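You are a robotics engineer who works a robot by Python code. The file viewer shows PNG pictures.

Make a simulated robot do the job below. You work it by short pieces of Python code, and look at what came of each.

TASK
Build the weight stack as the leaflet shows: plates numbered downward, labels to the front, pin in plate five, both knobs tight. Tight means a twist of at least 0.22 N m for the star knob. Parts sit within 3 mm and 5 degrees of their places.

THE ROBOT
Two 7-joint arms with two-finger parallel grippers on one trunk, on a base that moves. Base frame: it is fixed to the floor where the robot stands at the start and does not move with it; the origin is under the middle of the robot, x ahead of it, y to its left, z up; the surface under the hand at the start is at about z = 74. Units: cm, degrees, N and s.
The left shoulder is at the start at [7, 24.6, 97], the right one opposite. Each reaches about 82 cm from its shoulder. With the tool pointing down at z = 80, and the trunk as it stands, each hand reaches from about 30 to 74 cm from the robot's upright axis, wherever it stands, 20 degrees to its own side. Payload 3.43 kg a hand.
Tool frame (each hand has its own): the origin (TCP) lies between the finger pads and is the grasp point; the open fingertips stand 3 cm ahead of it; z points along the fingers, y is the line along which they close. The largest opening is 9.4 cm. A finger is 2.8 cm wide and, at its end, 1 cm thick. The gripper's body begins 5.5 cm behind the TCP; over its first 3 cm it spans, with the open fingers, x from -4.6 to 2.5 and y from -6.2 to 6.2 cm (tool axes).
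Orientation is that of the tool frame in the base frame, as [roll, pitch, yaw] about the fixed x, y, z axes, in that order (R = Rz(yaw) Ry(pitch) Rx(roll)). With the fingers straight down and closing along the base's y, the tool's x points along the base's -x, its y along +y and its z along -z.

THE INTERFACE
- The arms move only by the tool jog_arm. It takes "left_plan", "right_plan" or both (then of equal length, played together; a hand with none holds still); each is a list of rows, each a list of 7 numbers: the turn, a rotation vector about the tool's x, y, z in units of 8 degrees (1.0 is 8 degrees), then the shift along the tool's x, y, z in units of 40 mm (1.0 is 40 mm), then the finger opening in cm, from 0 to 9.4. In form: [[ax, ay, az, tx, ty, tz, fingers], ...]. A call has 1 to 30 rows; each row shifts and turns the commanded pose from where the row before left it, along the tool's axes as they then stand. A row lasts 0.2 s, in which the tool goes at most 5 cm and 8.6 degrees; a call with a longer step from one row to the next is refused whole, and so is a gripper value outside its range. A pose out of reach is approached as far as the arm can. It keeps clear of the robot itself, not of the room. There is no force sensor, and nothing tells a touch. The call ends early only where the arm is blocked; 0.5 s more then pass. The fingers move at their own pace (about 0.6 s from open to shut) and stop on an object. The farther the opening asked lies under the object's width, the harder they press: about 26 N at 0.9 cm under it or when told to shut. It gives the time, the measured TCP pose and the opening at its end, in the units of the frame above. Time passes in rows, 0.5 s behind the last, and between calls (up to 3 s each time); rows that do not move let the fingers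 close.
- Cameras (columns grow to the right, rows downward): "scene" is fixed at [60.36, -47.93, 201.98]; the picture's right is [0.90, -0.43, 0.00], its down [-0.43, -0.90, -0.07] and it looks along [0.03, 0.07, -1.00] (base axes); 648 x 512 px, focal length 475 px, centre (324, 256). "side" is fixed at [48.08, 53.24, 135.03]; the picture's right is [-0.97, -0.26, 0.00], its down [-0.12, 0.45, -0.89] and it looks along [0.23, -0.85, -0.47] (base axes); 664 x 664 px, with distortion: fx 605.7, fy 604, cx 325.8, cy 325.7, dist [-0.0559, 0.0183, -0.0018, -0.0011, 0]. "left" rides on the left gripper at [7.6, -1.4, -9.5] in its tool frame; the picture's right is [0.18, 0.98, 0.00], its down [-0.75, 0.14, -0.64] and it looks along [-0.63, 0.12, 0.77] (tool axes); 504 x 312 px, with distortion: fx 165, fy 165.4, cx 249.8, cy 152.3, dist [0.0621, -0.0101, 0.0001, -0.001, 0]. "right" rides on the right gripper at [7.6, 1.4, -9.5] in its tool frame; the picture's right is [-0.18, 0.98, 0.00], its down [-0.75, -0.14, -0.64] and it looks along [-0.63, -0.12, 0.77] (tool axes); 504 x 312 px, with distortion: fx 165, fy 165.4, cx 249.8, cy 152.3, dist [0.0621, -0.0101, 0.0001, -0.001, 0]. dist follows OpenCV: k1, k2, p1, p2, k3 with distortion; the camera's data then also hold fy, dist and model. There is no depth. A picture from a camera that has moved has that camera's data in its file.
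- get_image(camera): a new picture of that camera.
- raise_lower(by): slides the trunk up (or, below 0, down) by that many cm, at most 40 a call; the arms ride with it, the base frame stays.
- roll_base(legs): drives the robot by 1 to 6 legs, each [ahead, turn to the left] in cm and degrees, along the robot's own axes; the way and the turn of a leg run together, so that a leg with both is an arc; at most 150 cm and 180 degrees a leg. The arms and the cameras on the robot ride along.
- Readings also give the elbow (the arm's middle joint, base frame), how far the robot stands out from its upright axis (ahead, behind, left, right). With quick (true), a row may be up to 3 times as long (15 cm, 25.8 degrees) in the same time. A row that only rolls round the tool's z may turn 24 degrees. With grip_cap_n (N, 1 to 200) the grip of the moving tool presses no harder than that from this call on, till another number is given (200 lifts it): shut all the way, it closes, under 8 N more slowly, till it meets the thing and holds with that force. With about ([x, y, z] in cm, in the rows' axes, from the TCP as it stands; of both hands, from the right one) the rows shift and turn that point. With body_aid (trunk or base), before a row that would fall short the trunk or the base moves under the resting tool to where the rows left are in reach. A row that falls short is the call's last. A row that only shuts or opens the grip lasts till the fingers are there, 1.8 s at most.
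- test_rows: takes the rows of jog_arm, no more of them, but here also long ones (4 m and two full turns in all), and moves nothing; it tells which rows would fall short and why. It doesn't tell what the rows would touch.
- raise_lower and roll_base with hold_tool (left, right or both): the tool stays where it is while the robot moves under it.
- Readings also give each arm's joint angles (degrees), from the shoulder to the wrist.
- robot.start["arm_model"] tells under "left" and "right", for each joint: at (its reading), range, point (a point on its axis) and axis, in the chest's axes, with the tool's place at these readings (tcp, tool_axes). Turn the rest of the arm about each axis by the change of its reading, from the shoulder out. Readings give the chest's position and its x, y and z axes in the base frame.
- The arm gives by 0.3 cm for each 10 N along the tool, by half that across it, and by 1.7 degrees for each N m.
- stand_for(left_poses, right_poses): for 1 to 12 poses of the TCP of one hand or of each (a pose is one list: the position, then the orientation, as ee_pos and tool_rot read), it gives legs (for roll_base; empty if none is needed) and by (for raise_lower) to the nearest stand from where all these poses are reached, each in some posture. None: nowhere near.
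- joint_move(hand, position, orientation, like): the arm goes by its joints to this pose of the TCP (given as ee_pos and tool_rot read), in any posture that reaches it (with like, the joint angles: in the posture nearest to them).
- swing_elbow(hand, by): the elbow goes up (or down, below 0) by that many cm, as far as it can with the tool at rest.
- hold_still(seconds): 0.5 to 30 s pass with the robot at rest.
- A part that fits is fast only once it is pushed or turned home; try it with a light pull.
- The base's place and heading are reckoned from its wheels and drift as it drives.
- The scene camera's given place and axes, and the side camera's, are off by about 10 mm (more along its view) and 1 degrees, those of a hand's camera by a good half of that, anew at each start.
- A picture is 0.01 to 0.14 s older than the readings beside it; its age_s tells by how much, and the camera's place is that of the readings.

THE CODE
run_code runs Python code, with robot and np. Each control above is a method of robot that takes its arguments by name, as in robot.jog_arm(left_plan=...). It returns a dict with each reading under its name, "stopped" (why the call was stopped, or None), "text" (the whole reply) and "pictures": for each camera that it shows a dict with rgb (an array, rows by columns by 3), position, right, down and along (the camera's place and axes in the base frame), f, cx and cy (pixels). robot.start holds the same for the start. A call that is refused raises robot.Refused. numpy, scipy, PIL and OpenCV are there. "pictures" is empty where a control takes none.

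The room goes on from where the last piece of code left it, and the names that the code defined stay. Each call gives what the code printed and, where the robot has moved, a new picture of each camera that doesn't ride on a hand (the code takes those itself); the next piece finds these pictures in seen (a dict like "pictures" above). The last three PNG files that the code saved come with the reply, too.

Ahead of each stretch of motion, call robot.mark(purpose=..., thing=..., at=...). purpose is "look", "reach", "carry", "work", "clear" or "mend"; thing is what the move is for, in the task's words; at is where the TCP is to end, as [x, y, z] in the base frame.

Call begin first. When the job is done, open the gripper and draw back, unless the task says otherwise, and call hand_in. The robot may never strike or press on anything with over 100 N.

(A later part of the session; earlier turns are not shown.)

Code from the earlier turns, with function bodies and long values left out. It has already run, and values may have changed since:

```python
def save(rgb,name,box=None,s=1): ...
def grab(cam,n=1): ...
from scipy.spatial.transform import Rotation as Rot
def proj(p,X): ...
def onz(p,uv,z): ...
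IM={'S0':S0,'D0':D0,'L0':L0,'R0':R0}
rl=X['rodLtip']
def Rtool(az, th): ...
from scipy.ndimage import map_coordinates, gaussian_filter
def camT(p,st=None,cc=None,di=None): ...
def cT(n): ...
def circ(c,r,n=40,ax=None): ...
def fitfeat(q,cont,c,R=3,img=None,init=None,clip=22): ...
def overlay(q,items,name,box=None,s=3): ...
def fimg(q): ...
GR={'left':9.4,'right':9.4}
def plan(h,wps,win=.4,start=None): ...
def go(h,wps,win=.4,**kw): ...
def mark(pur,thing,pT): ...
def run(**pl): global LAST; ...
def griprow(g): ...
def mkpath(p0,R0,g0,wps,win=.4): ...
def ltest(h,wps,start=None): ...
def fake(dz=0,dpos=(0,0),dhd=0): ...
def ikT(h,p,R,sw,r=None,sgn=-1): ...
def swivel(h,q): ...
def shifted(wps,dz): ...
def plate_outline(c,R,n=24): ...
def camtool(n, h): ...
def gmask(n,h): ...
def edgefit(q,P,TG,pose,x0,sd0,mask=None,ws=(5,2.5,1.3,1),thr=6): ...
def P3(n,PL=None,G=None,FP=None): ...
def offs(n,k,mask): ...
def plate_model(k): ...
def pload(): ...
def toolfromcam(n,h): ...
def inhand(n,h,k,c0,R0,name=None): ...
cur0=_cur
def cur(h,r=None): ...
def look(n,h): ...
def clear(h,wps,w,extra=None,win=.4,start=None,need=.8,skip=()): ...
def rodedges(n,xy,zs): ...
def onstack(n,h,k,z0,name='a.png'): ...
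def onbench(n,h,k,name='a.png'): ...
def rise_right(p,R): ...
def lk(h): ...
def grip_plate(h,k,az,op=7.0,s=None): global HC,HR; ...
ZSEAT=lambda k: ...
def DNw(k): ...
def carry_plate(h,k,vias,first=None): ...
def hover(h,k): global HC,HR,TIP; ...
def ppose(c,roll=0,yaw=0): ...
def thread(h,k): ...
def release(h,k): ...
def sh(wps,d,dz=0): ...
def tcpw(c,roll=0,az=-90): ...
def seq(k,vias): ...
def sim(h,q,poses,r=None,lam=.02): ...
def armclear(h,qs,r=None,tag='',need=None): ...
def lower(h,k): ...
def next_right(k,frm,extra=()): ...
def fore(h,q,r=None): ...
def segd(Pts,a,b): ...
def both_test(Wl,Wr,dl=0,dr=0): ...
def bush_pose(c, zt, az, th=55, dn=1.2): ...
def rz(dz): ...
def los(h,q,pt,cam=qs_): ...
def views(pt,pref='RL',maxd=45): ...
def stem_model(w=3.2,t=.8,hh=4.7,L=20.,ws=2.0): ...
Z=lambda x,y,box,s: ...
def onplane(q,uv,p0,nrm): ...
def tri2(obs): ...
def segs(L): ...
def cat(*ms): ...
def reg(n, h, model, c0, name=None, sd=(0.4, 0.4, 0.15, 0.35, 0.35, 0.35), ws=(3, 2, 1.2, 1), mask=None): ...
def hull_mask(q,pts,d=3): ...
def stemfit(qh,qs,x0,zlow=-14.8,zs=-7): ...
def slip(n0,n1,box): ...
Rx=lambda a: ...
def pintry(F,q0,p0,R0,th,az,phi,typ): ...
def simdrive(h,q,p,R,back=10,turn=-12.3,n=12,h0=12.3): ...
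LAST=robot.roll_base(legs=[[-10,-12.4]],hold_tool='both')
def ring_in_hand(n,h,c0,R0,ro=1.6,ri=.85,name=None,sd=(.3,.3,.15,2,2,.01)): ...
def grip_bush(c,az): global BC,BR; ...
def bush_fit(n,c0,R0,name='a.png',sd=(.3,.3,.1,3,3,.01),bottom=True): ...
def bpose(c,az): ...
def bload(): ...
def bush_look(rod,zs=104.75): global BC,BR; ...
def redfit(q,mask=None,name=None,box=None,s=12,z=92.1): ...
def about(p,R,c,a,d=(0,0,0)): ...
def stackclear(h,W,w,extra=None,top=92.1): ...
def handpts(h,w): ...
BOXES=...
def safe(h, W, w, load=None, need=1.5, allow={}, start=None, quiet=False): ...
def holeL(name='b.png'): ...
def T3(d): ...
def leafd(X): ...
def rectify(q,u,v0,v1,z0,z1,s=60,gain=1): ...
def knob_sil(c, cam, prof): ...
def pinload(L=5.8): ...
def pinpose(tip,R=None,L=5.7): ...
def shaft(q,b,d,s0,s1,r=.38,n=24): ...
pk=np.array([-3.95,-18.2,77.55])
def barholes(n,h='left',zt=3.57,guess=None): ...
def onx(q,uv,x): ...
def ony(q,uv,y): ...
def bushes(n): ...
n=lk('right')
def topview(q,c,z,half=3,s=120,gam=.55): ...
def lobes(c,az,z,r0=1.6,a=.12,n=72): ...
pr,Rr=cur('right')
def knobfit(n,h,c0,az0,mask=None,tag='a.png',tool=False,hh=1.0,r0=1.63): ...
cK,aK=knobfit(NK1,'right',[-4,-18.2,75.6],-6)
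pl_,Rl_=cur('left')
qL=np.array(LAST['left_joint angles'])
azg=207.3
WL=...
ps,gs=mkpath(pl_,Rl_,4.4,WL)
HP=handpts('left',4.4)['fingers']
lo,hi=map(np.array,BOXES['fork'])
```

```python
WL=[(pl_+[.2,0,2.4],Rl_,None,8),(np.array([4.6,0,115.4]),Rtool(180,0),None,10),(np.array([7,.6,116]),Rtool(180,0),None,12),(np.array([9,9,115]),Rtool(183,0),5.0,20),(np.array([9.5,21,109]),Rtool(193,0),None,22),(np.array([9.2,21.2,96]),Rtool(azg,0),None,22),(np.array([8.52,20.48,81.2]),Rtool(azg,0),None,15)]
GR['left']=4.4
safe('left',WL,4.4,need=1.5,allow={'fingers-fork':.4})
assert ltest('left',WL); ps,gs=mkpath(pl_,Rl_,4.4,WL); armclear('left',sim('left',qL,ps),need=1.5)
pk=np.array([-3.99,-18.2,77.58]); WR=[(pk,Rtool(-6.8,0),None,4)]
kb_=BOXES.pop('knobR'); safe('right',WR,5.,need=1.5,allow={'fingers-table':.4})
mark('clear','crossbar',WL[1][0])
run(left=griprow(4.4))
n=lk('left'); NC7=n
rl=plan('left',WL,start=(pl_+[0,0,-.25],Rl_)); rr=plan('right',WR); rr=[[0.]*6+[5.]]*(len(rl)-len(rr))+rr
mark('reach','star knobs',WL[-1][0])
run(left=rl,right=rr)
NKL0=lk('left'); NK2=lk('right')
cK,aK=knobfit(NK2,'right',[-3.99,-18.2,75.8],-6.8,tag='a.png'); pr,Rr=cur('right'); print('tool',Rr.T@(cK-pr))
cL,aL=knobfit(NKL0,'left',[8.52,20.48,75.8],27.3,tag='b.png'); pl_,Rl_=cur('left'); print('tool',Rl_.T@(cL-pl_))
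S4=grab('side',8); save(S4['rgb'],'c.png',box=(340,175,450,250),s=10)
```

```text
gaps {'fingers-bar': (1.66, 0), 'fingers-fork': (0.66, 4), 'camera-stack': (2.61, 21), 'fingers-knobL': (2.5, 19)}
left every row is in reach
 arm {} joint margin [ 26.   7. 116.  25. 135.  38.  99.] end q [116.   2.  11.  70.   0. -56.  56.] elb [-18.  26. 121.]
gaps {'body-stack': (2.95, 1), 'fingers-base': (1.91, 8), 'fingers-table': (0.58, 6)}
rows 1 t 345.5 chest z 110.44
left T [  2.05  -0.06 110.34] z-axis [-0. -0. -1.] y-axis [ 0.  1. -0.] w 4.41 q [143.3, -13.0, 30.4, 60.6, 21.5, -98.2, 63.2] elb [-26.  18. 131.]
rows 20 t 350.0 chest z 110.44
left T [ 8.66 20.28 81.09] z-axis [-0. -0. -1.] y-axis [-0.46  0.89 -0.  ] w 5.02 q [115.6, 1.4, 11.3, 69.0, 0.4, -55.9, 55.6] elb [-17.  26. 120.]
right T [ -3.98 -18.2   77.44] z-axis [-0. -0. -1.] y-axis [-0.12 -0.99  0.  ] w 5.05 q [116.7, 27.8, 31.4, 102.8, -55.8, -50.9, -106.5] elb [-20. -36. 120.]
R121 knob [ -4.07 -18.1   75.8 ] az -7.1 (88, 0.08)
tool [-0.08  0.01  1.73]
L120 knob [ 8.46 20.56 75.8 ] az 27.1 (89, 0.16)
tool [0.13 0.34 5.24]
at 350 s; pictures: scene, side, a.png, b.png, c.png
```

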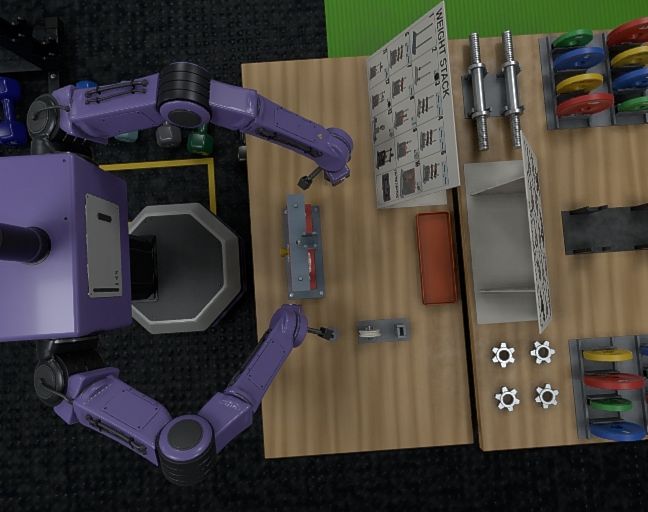

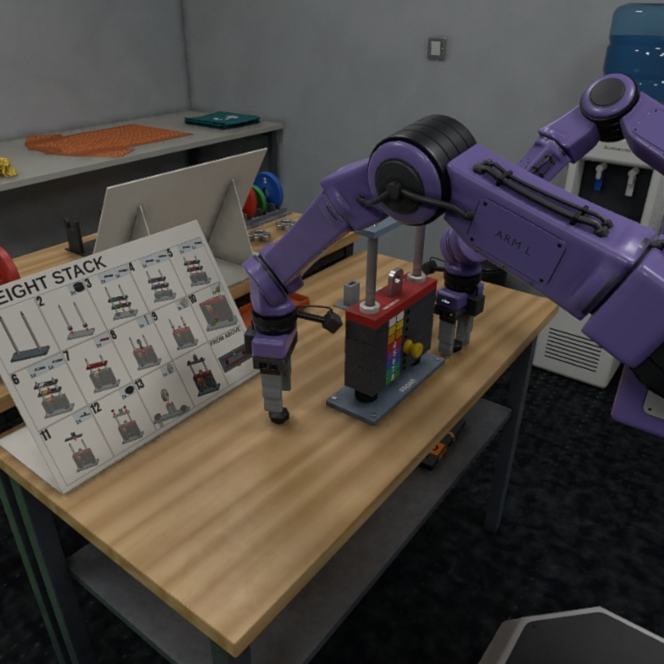

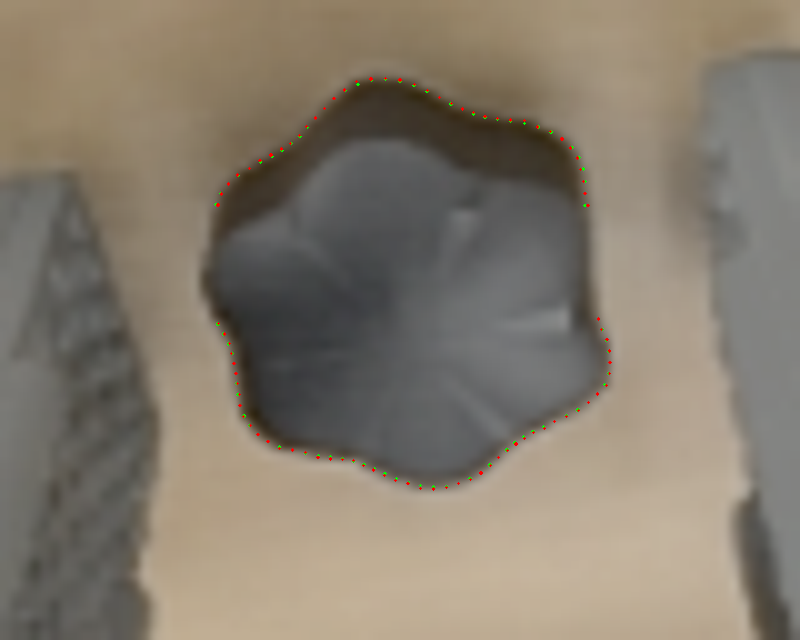

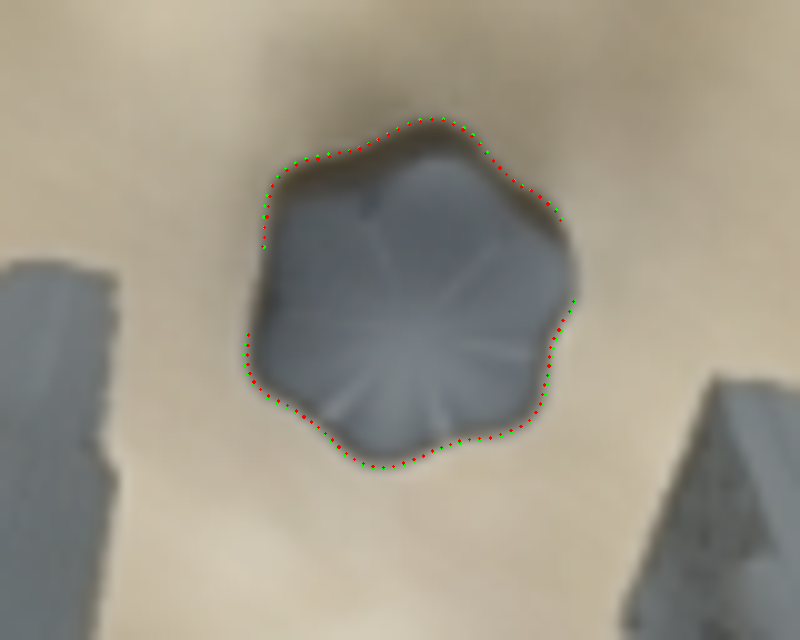

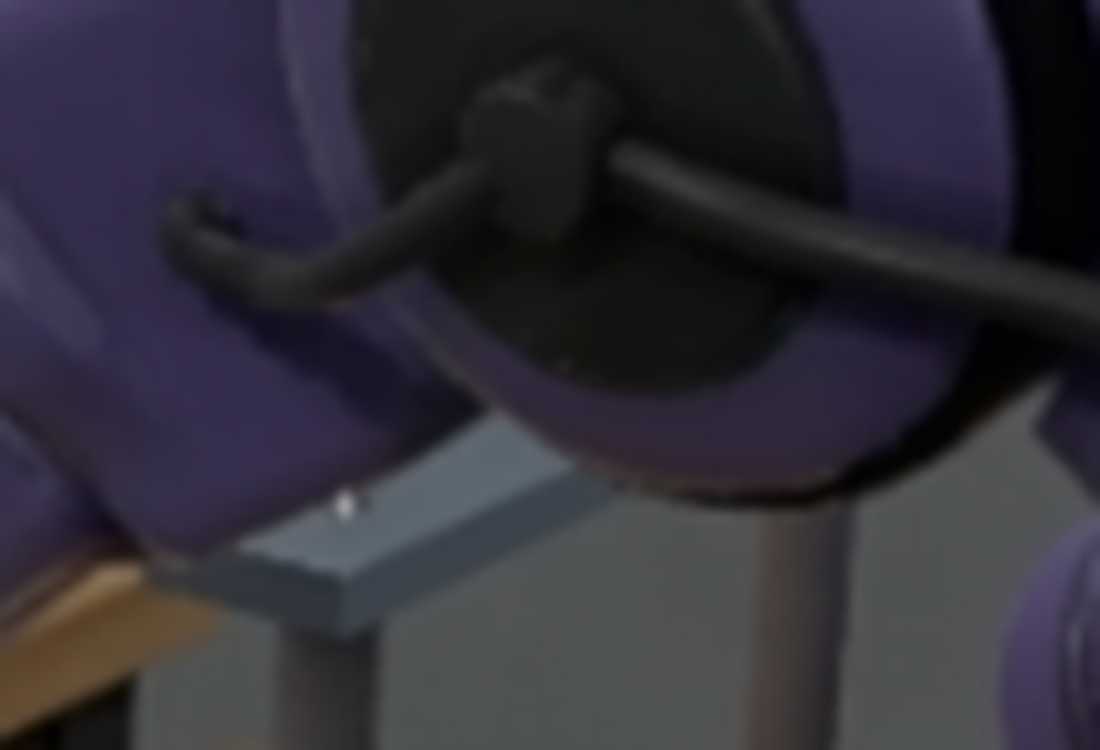

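```python
BOXES.pop('knobL',None)
mark('reach','star knob',[8.5,20.5,77.55])
run(left=[[0,0,0,.08/4,.2/4,1.2/4,5.],[0,0,0,.05/4,.14/4,1.3/4,5.],[0,0,0,0,0,.7/4,5.],[0,0,0,0,0,.29/4,5.]])
NKL1=lk('left'); cL,aL=knobfit(NKL1,'left',[8.5,20.5,75.8],27.3,tag='b.png'); pl_,Rl_=cur('left'); print('tool',Rl_.T@(cL-pl_),Rot.from_matrix(Rtool(azg,0).T@Rl_).as_rotvec(degrees=True))
for zt in(1.6,1.75,1.9): knobfit(NKL1,'left',[0,0,zt],0,tag=None,tool=True)
S5=grab('side',8); save(np.clip((S5['rgb']/255.)**.6*255,0,255),'c.png',box=(250,375,310,435),s=15)
```

```text
rows 4 t 351.2 chest z 110.44
left T [ 8.48 20.69 77.61] z-axis [-0. -0. -1.] y-axis [-0.46  0.89 -0.  ] w 5.02 q [111.0, 1.1, 10.6, 67.0, -0.4, -52.8, 54.3] elb [-17.  26. 118.]
L122 knob [ 8.47 20.7  75.8 ] az 26.6 (89, 0.08)
tool [0.04 0.02 1.85] [0.05 0.02 0.17]
L122 knob [ 0.22 -0.02  1.6 ] az -1.5 (88, 0.4)
L122 knob [0.13 0.01 1.75] az 0.6 (88, 0.23)
L122 knob [0.04 0.03 1.9 ] az 0.6 (88, 0.08)
at 351 s; pictures: scene, side, b.png, c.png
```

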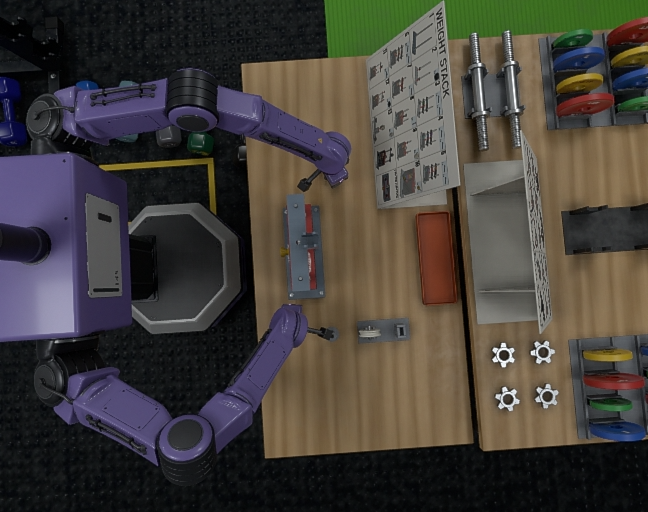

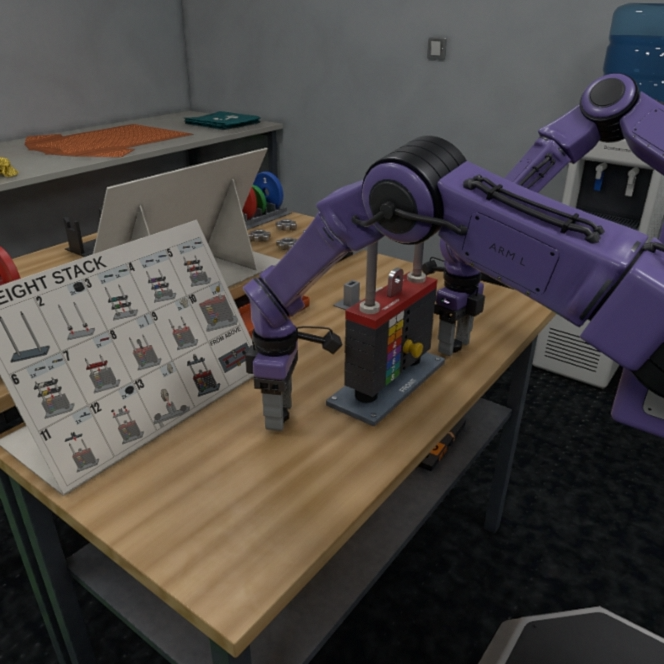

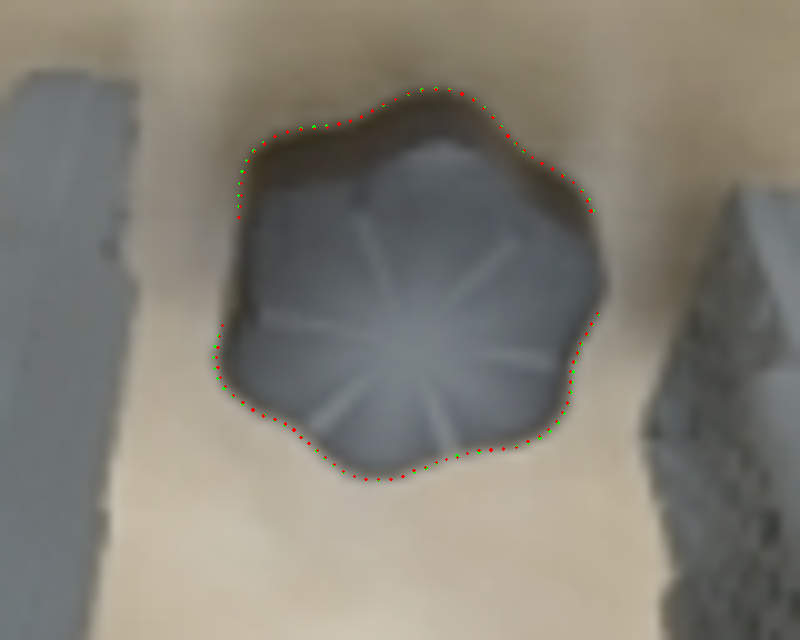

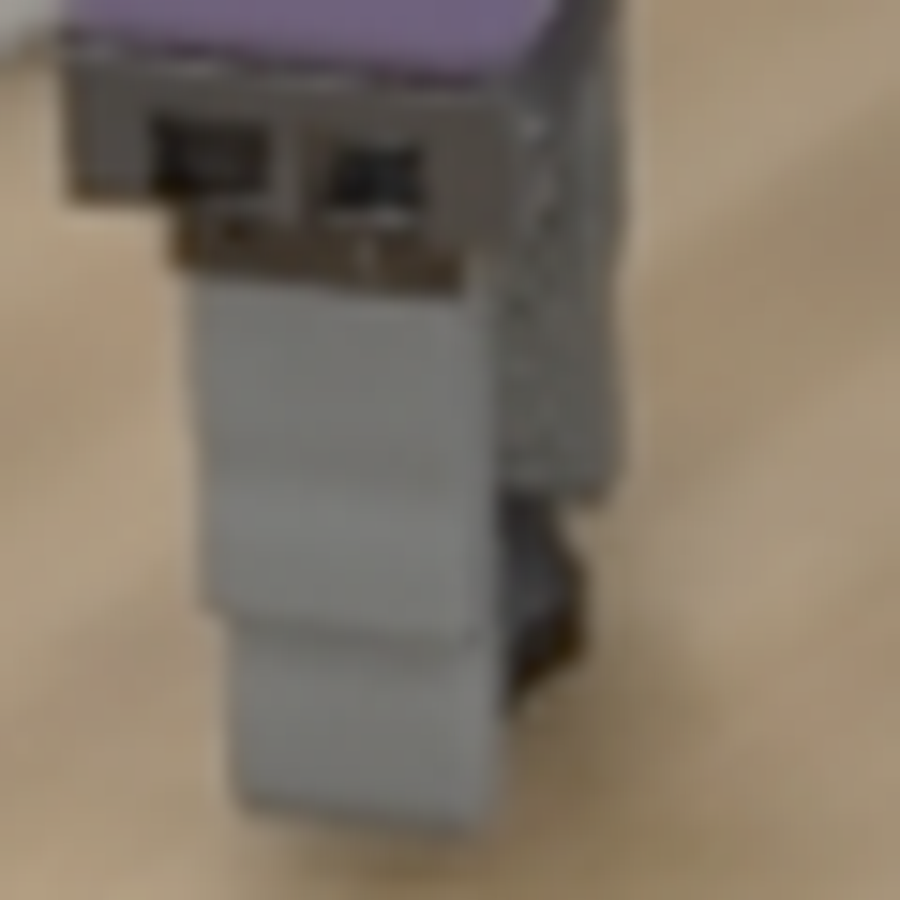

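```python
KN=np.vstack([circ(np.array([0,0,1.85]),1.75,24)[0],circ(np.array([0,0,2.85]),1.75,24)[0],circ(np.array([0,0,3.65]),.9,12)[0]])
qL=np.array(LAST['left_joint angles']); azs=278
WL=[(pl_+[0,0,4],Rl_,None,10),(np.array([8.3,21,95]),Rtool(215,0),None,22),(np.array([6,19.5,108]),Rtool(250,0),None,22),(np.array([1,13.5,112]),Rtool(azs,0),None,18),(np.array([-.45,10.7,111.5]),Rtool(azs,0),None,10)]
safe('left',WL,3.1,load=KN,need=1.2,allow={'fingers-table':.4,'load-table':-1})
ps,gs=mkpath(pl_,Rl_,0.,WL); qs=sim('left',qL,ps+[(np.array([0,7.5,110.2]),Rtool(azs,0))]); armclear('left',qs,need=1.5); print(qs[-2].round(0))
assert ltest('left',WL+[(np.array([0,7.5,110.2]),Rtool(azs,0))])
print(los('left',qs[-1],np.array([0,7.5,106.5])))
```

```text
gaps {'fingers-table': (0.73, 0), 'camera-stack': (2.79, 3), 'load-table': (0.08, 0), 'camera-bar': (1.88, 7), 'fingers-bar': (2.4, 16), 'load-bar': (1.75, 16), 'load-rodL': (1.92, 18), 'fingers-rodL': (2.41, 18)}
 arm {} joint margin [ 10.   7. 134.  62. 127.  73.  31.] end q [157. -16.  13.  79.  36. -90. 141.] elb [-32.  17. 135.]
[160. -14.  10.  82.  37. -91. 137.]
left every row is in reach
(np.float64(21.4), np.float64(25.4), np.float64(28.8))
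at 351 s; pictures: scene, side
```

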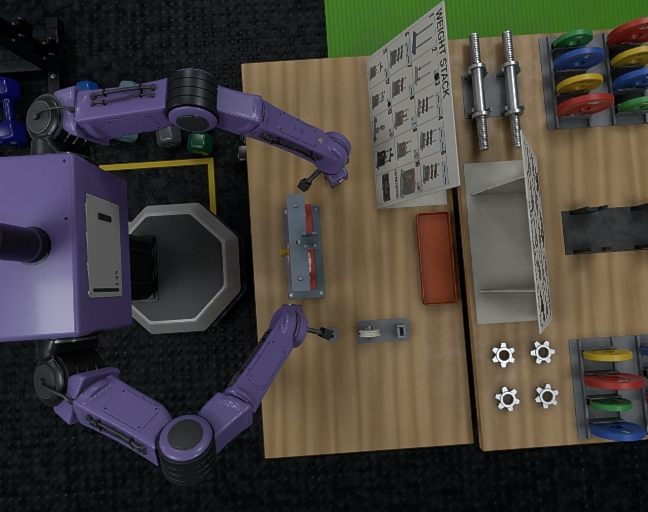

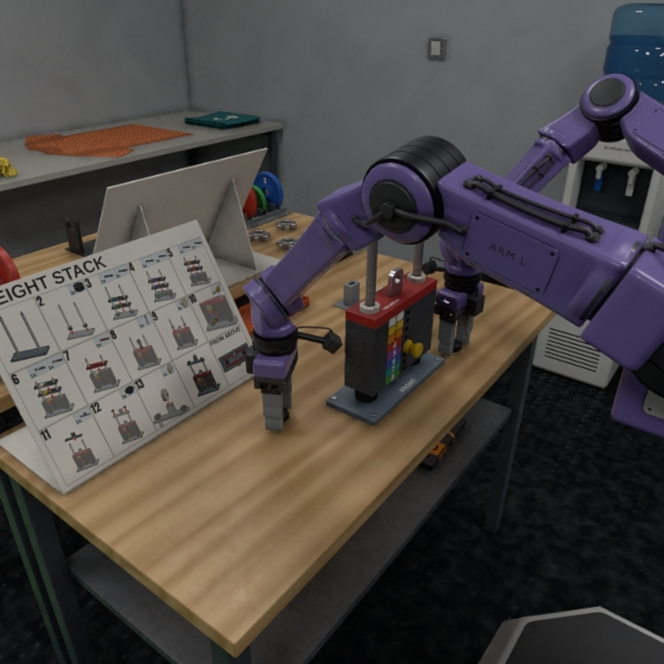

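```python
azs=288
WL=[(pl_+[0,0,4],Rl_,None,10),(np.array([8.3,21.5,95]),Rtool(213,0),None,22),(np.array([6,19.5,108]),Rtool(252,0),None,22),(np.array([.5,13.5,112]),Rtool(azs,0),None,18),(np.array([-1.0,10.55,111.5]),Rtool(azs,0),None,10)]
safe('left',WL,3.1,load=KN,need=1.5,allow={'fingers-table':.4,'load-table':-1})
assert ltest('left',WL)
run(left=griprow(0.),grip_cap_n=15)
NKL2=lk('left'); cT2,aT2=knobfit(NKL2,'left',[0,0,1.9],0,tag='b.png',tool=True,mask=gmask(NKL2,'left'))
assert 2.7<LAST['left_width']<3.3
mark('carry','star knob',[0,7.5,110.3])
go('left',WL)
NKL3=lk('left'); cT3,aT3=knobfit(NKL3,'left',[0,0,1.9],0,tag=None,tool=True,mask=gmask(NKL3,'left'))
save(IM[NKL3]['rgb'],'a.png',box=(190,40,330,170),s=7)
S6=grab('side',8); save(np.clip((S6['rgb']/255.)**.7*255,0,255),'c.png',box=(335,190,415,260),s=12)
```

```text
gaps {'fingers-table': (0.73, 0), 'camera-stack': (2.86, 3), 'load-table': (0.08, 0), 'camera-bar': (2.3, 7), 'fingers-bar': (2.4, 18), 'load-bar': (1.75, 18), 'fingers-rodL': (2.39, 18), 'load-rodL': (1.9, 20)}
left every row is in reach
rows 1 t 352.6 chest z 110.44
left T [ 8.49 20.73 77.57] z-axis [-0. -0. -1.] y-axis [-0.46  0.89 -0.  ] w 3.24 q [110.9, 1.1, 10.5, 66.9, -0.4, -52.8, 54.2] elb [-17.  26. 118.]
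L123 knob [0.04 0.08 1.9 ] az 0.4 (55, 0.07)
rows 19 t 356.9 chest z 110.45
left T [ -1.04  10.45 111.43] z-axis [-0.   -0.01 -1.  ] y-axis [-0.95 -0.32  0.  ] w 3.24 q [160.7, -10.9, 14.0, 83.4, 32.2, -89.6, 150.3] elb [-33.  20. 136.]
L124 knob [0.04 0.09 1.9 ] az -0.5 (54, 0.08)
at 357 s; pictures: scene, side, b.png, a.png, c.png
```

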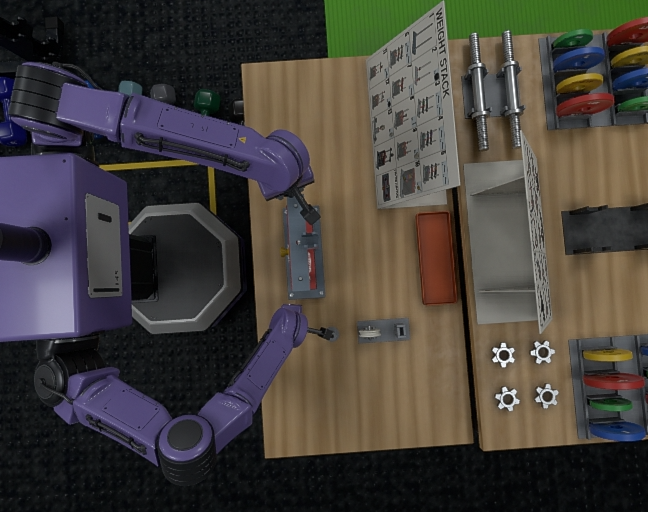

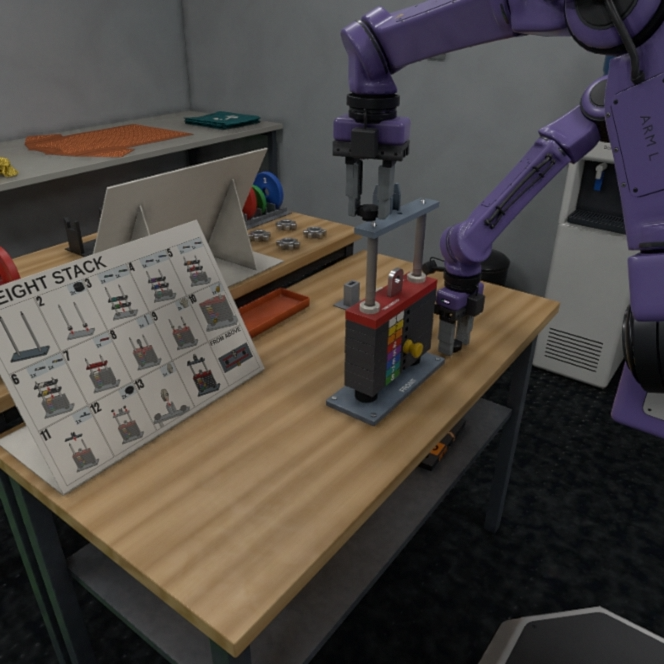

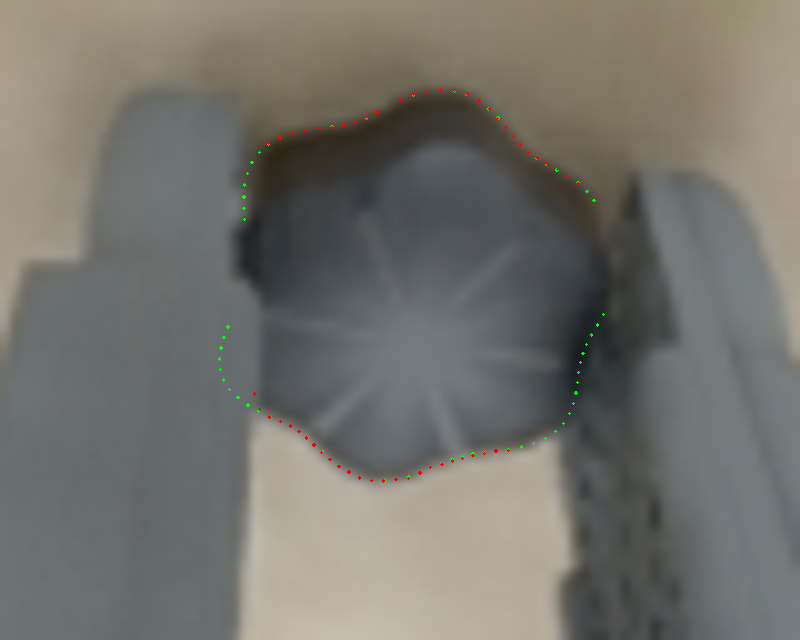

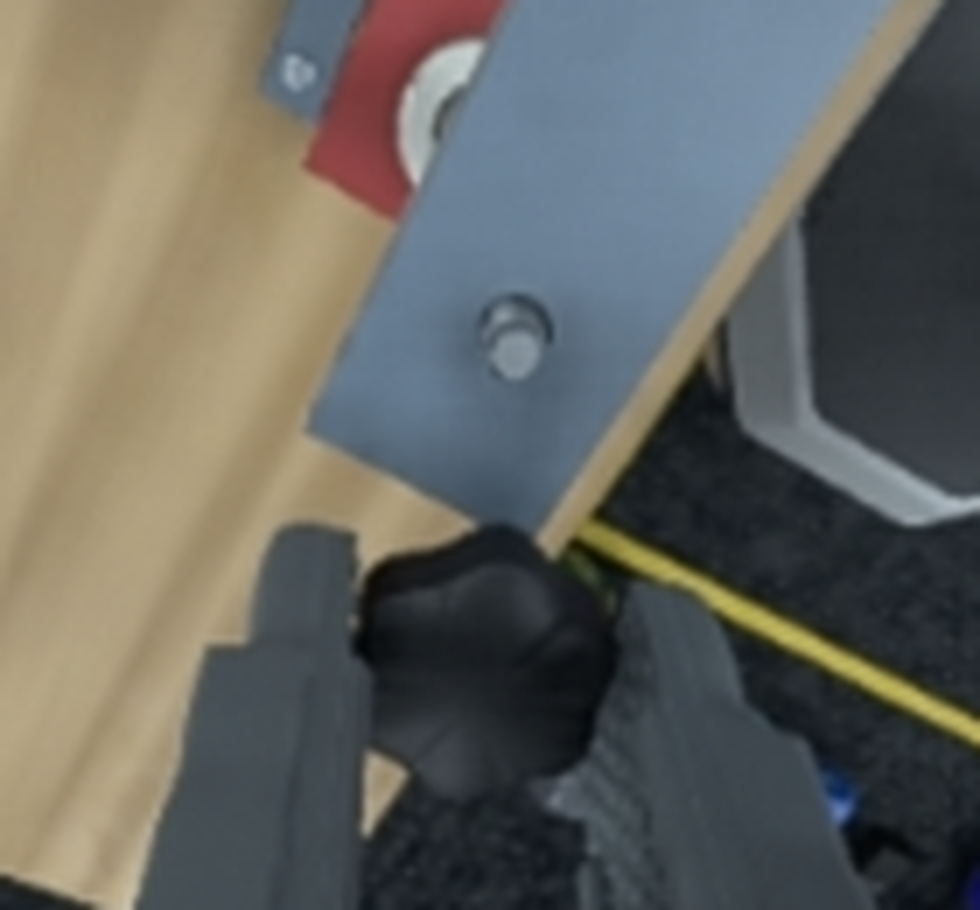

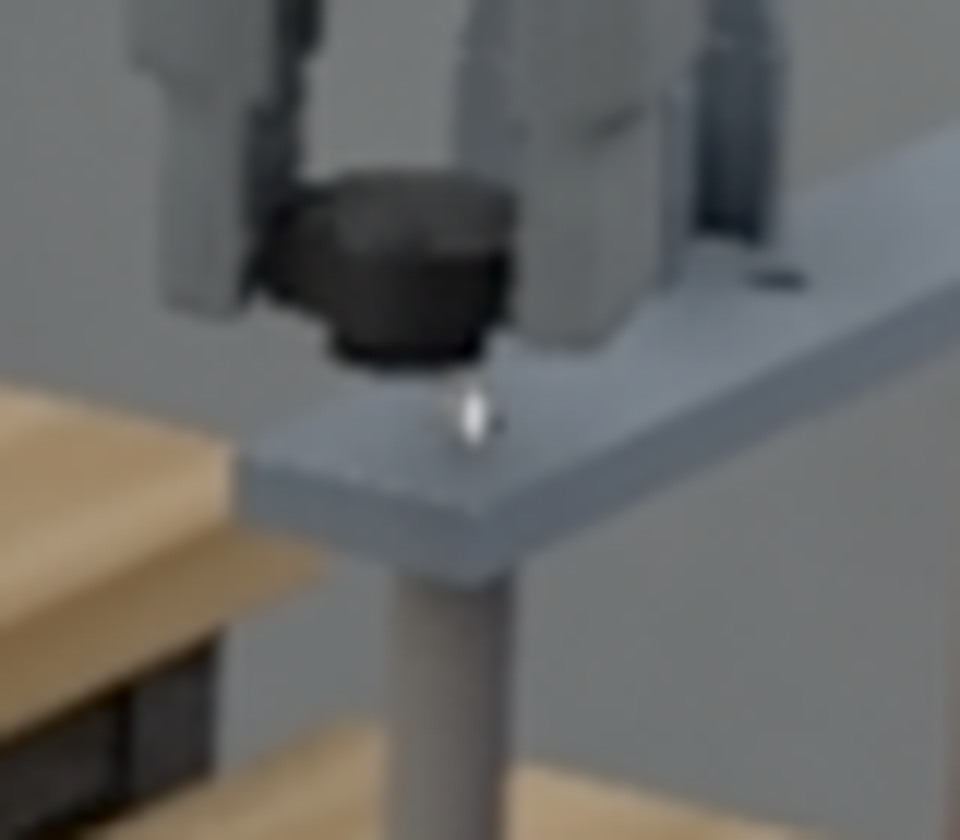

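```python
qt=camtool(NKL3,'left'); uv=Z(514,354,(190,40,330,170),7); pl_,Rl_=cur('left'); print(pl_)
for zt in(4.65,4.75,4.85): print(onz(qt,uv,zt).round(2))
print(onz(cT(NKL3),uv,106.68))
# depth check by the bar's end (3.4 wide) and the centre hole
q=cT(NKL3); bx=(190,40,330,170)
f=fitfeat(q,circ(np.array([0,0,106.05]),.45),np.array([0,0,106.05]),R=4); print(f and onz(q,f['uv'],106.05), f and f['q'])
S=camT(S6); sb6=(335,190,415,260)
kc=pl_+Rl_@np.array([.04,0,3.65]); 
Sg=dict(S); Sg['rgb']=np.clip((S['rgb']/255.)**.7*255,0,255).astype(np.uint8)
overlay(Sg,[(proj(S,circ(kc,.9)[0]),'cyan'),(proj(S,lobes(kc,azs,kc[2]+1.78,r0=1.63)[0]),'lime'),(proj(S,circ(np.array([-.05,7.5,106.68]),.37)[0]),'red')],'c.png',box=(350,198,390,236),s=24)
save(IM[NKL3]['rgb'],'a.png',s=2.5)
```

```text
[ -1.12  10.49 111.41]
[[ 3.18 -0.06  4.65]]
[[ 3.15 -0.04  4.75]]
[[ 3.12 -0.03  4.85]]
[[ -0.13   7.5  106.68]]
None None
at 357 s; pictures: c.png, a.png
```

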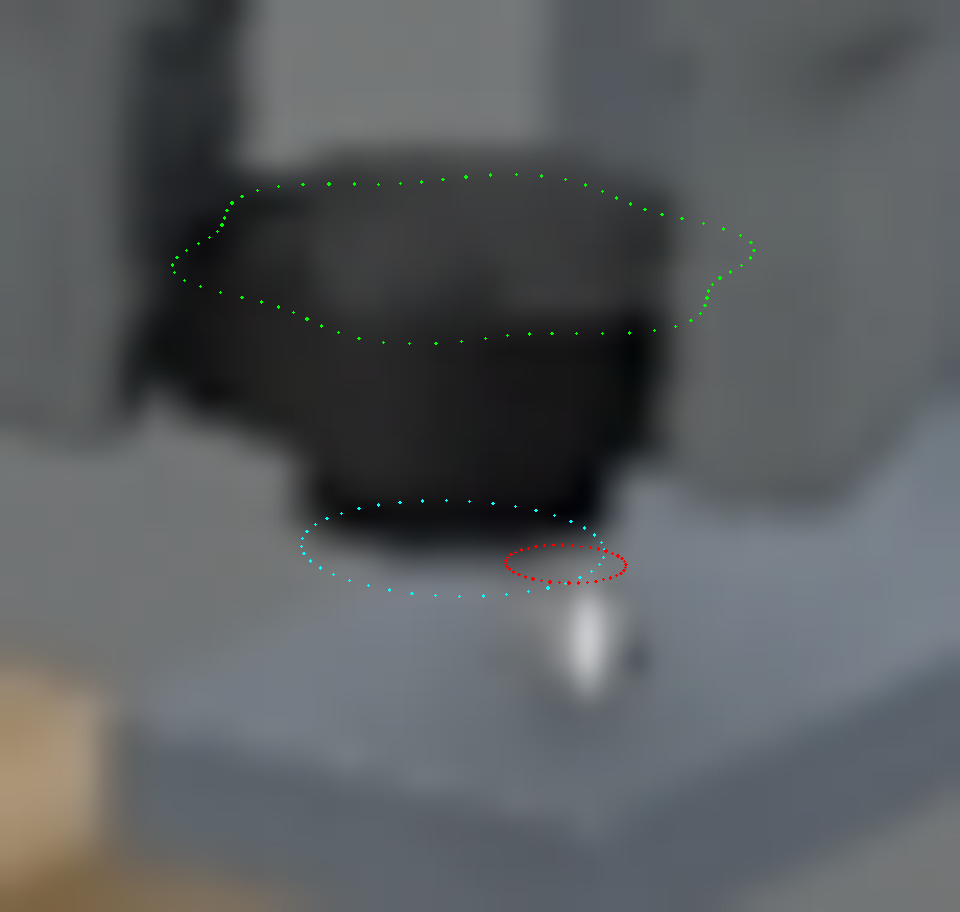

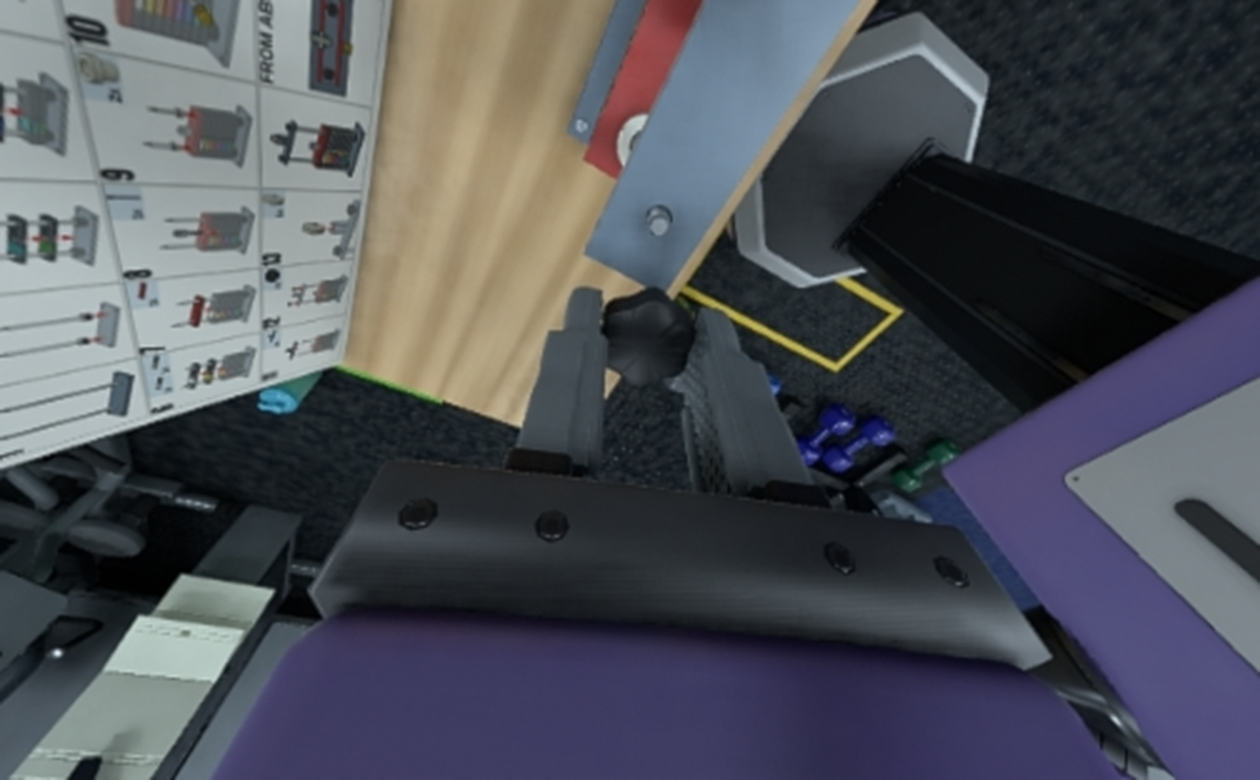

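```python
run(left=[[0,0,0,1.2/4,-.05/4,0,0],[0,0,0,1.2/4,-.05/4,.3/4,0],[0,0,0,.68/4,-.02/4,.45/4,0]])
NKL4=lk('left'); save(IM[NKL4]['rgb'],'a.png',box=(190,40,330,170),s=7)
def sidezoom(c,name='c.png',half=20,items=(),gam=.7,n=8,s=24):
    S=camT(grab('side',n)); Sg=dict(S); Sg['rgb']=np.clip((S['rgb']/255.)**gam*255,0,255).astype(np.uint8); uv=proj(S,np.array(c,float))[0]
    b=(int(uv[0])-half,int(uv[1])-half,int(uv[0])+half,int(uv[1])+half); overlay(Sg,[(proj(S,P),col) for P,col in items],name,box=b,s=s); return S,b
axis=lambda v:np.c_[np.full(30,-.05),np.full(30,v),np.linspace(101,110,30)]
S7,b7=sidezoom([0,7.5,106.8],items=[(axis(7.5),'red')])
def barfit(n,h,zt,x0,tag=None):
    # the bar's top edges in the tool frame: place of the stud under the hand
    pass
pl_,Rl_=cur('left'); print(pl_)
```

```text
rows 3 t 358.0 chest z 110.45
left T [ -0.16   7.57 110.78] z-axis [-0.   -0.01 -1.  ] y-axis [-0.95 -0.32  0.  ] w 3.24 q [157.2, -13.8, 15.2, 78.5, 33.6, -90.5, 153.0] elb [-32.  19. 135.]
[ -0.1    7.58 110.83]
at 358 s; pictures: scene, side, a.png, c.png
```

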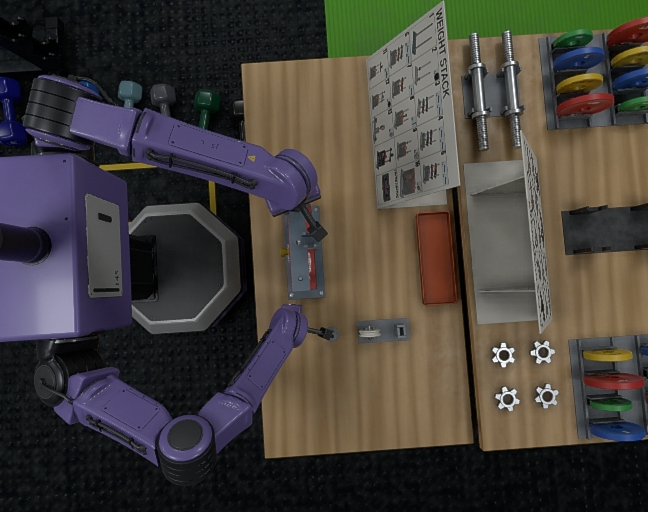

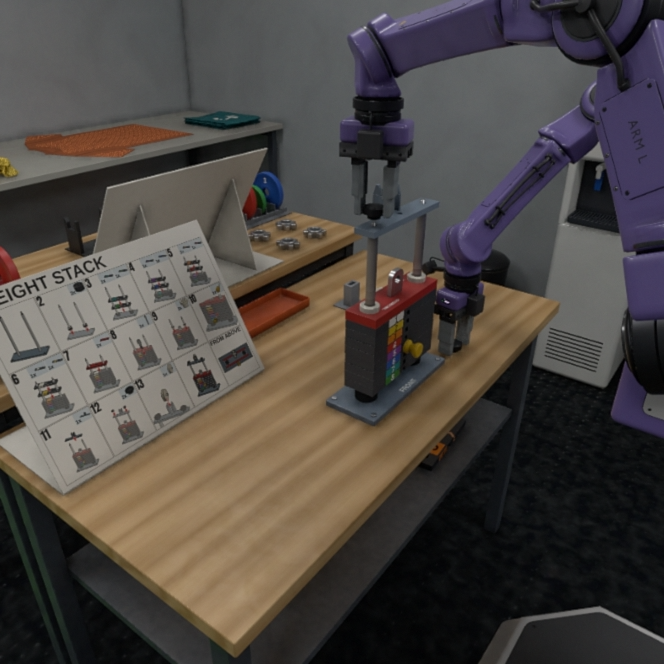

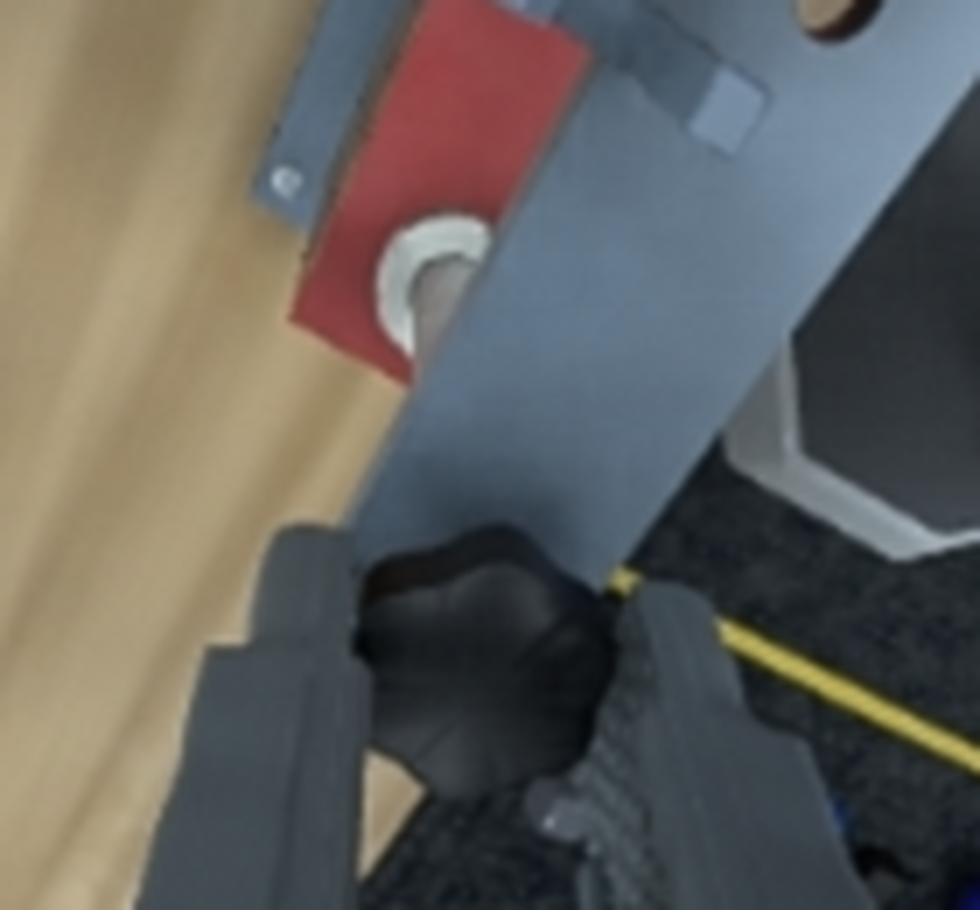

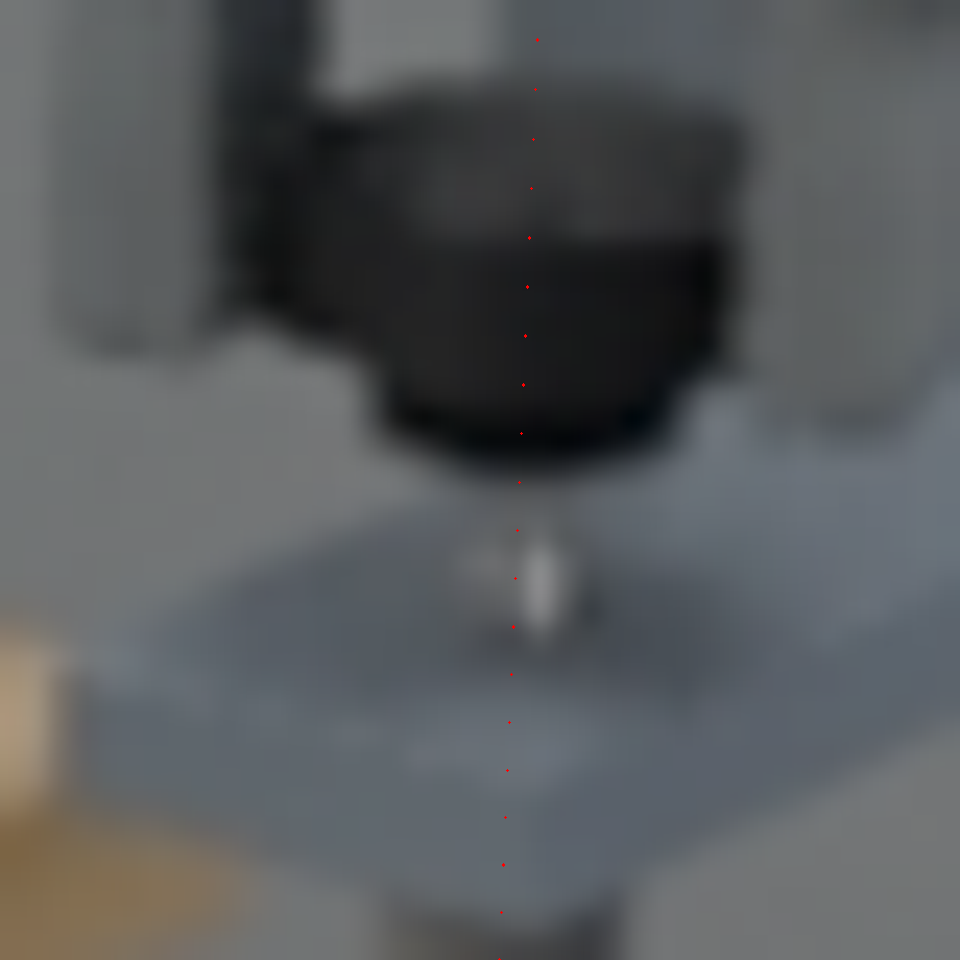

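```python
def hubz(S,v):
    # height of the hub's lower rim, and its offset across the view, from the side camera
    img=fimg(S); c=np.array([-.05,v,0]); d=(S['position']-c)[:2]; d/=np.linalg.norm(d); a0=np.arctan2(d[1],d[0])
    t=a0+np.radians(np.linspace(-40,40,15)); zs=np.arange(105.3,108.6,.01); best=[]
    g=[]
    for z in zs:
        P=np.c_[c[0]+.88*np.cos(t),c[1]+.88*np.sin(t),np.full(15,z)]; uv=proj(S,P)
        g.append(map_coordinates(img,[uv[:,1],uv[:,0]],order=3).mean())
    g=np.array(g); dg=-np.gradient(g,zs); return zs,g,dg
from scipy.ndimage import map_coordinates
def hub(S,v,lo=105.6,hi=107.6):
    zs,g,dg=hubz(S,v); m=(zs>lo)&(zs<hi); return round(float(zs[m][dg[m].argmax()]),2)
print('hub before',hub(S7,7.5))
mark('work','star knob',[0,7.5,109.7])
run(left=[[0,0,0,0,0,.4/4,0],[0,0,0,0,0,.25/4,0],[0,0,0,0,0,.15/4,0]])
NKL5=lk('left'); knobfit(NKL5,'left',[0,0,1.9],0,tag=None,tool=True,mask=gmask(NKL5,'left'))
S8,b8=sidezoom([0,7.5,106.8],items=[(axis(7.5),'red')]); print('hub',hub(S8,7.5),cur('left')[0])
print([l for l in LAST['text'].split('\n') if 'allow' in l])
```

```text
hub before 107.26
rows 3 t 358.9 chest z 110.46
left T [ -0.05   7.54 110.05] z-axis [-0.   -0.01 -1.  ] y-axis [-0.95 -0.32  0.  ] w 3.24 q [157.1, -14.0, 15.1, 79.3, 33.2, -89.1, 152.3] elb [-32.  18. 135.]
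L126 knob [0.04 0.07 1.9 ] az 0.3 (53, 0.08)
hub 106.56 [ -0.18   7.55 110.16]
["left joints allow a turn about the tool's z of: [360.0, -20.0]"]
at 359 s; pictures: scene, side, c.png
```

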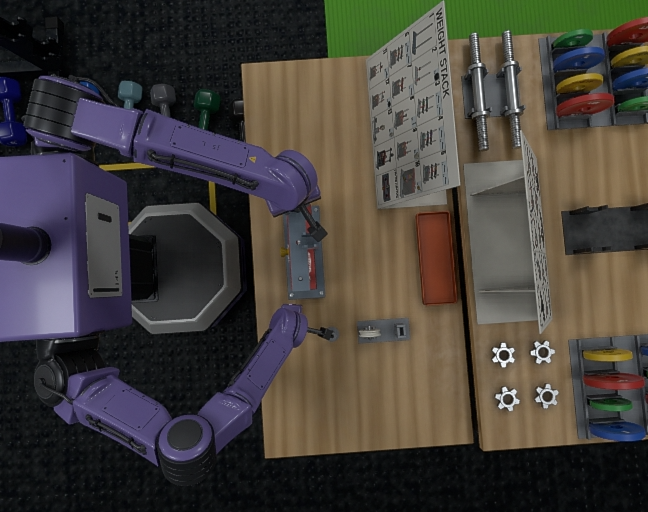

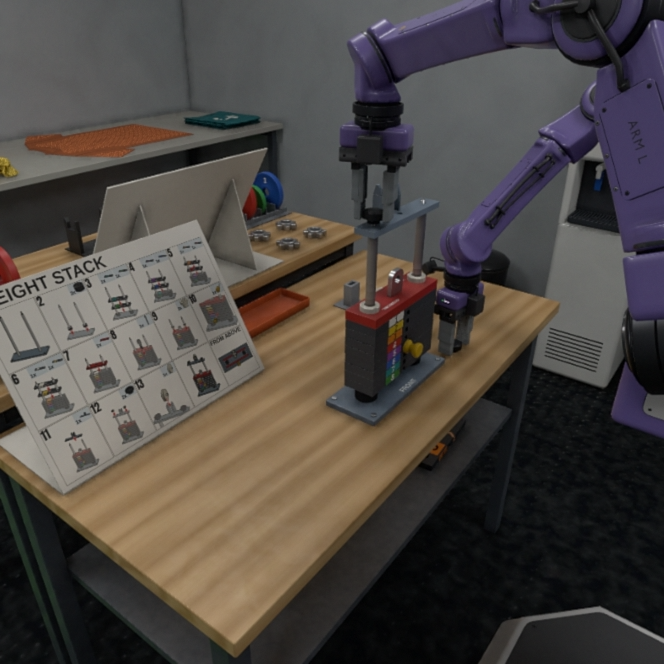

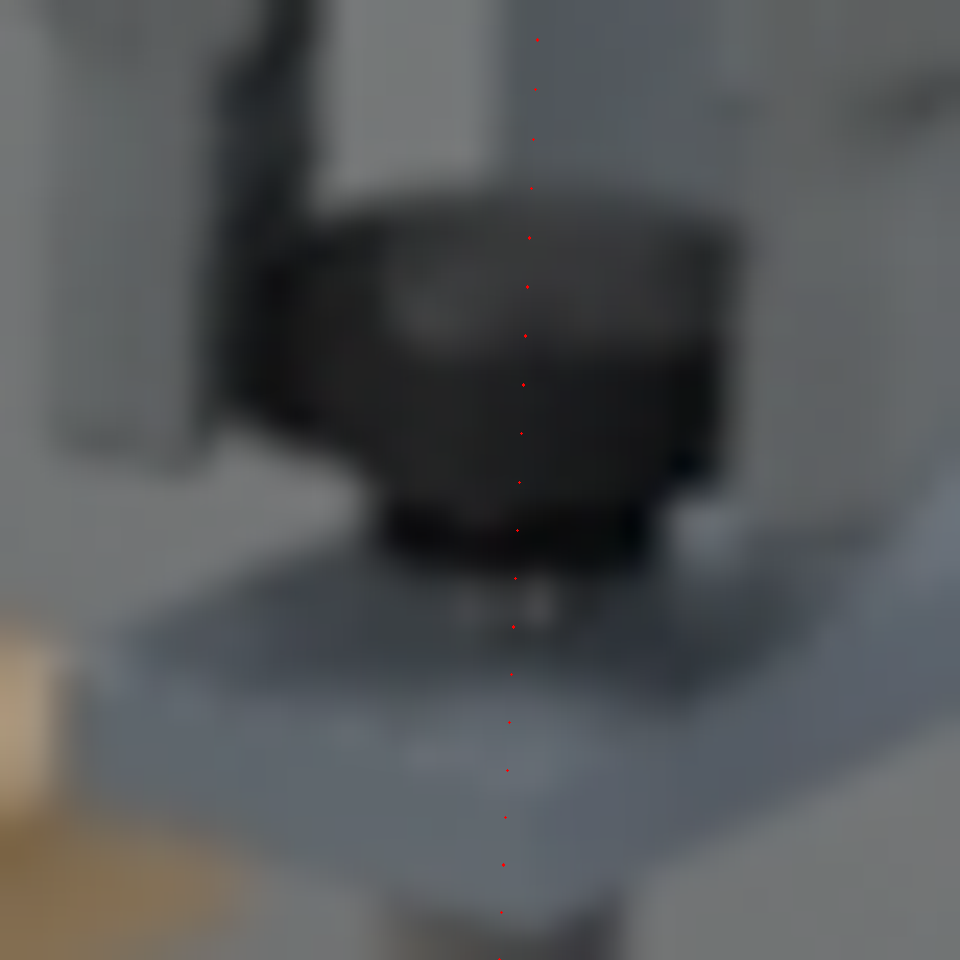

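```python
def roll(deg,g,step=20):
    n=int(np.ceil(abs(deg)/step))+1; w=np.ones(n); w[0]=w[-1]=.5; w=w/w.sum()*deg
    return [[0,0,float(a)/8,0,0,0,g] for a in w]
def azof(h):
    R=cur0(h)[1]; return np.degrees(np.arctan2(R[1,0],R[0,0]))%360
def state(h,v,tag='c.png'):
    n=lk(h); c,a=knobfit(n,h,[0,0,1.9],0,tag='b.png',tool=True,mask=gmask(n,h))
    S,b=sidezoom([0,v,106.8],name=tag,items=[(axis(v),'red')]); print('hub',hub(S,v),'tcp',cur(h)[0].round(2),'az',round(azof(h),1),'w',LAST[h+'_width'],'j7',LAST[h+'_joint angles'][6]); return n,S
print(azof('left'))
run(left=[[0,0,0,0,0,.15/4,0]]+roll(180,0.))
nK,SK=state('left',7.5)
```

```text
288.36827464172836
rows 11 t 361.6 chest z 110.38
left T [  0.01   7.56 109.99] z-axis [ 0.   -0.01 -1.  ] y-axis [0.95 0.31 0.  ] w 3.24 q [137.3, 14.7, 54.9, 79.3, -10.4, -101.1, 6.8] elb [-24.  31. 130.]
L127 knob [0.05 0.07 1.9 ] az 0.1 (54, 0.07)
hub 106.48 tcp [  0.09   7.52 110.01] az 108.1 w 3.24 j7 6.8
at 362 s; pictures: scene, side, b.png, c.png
```

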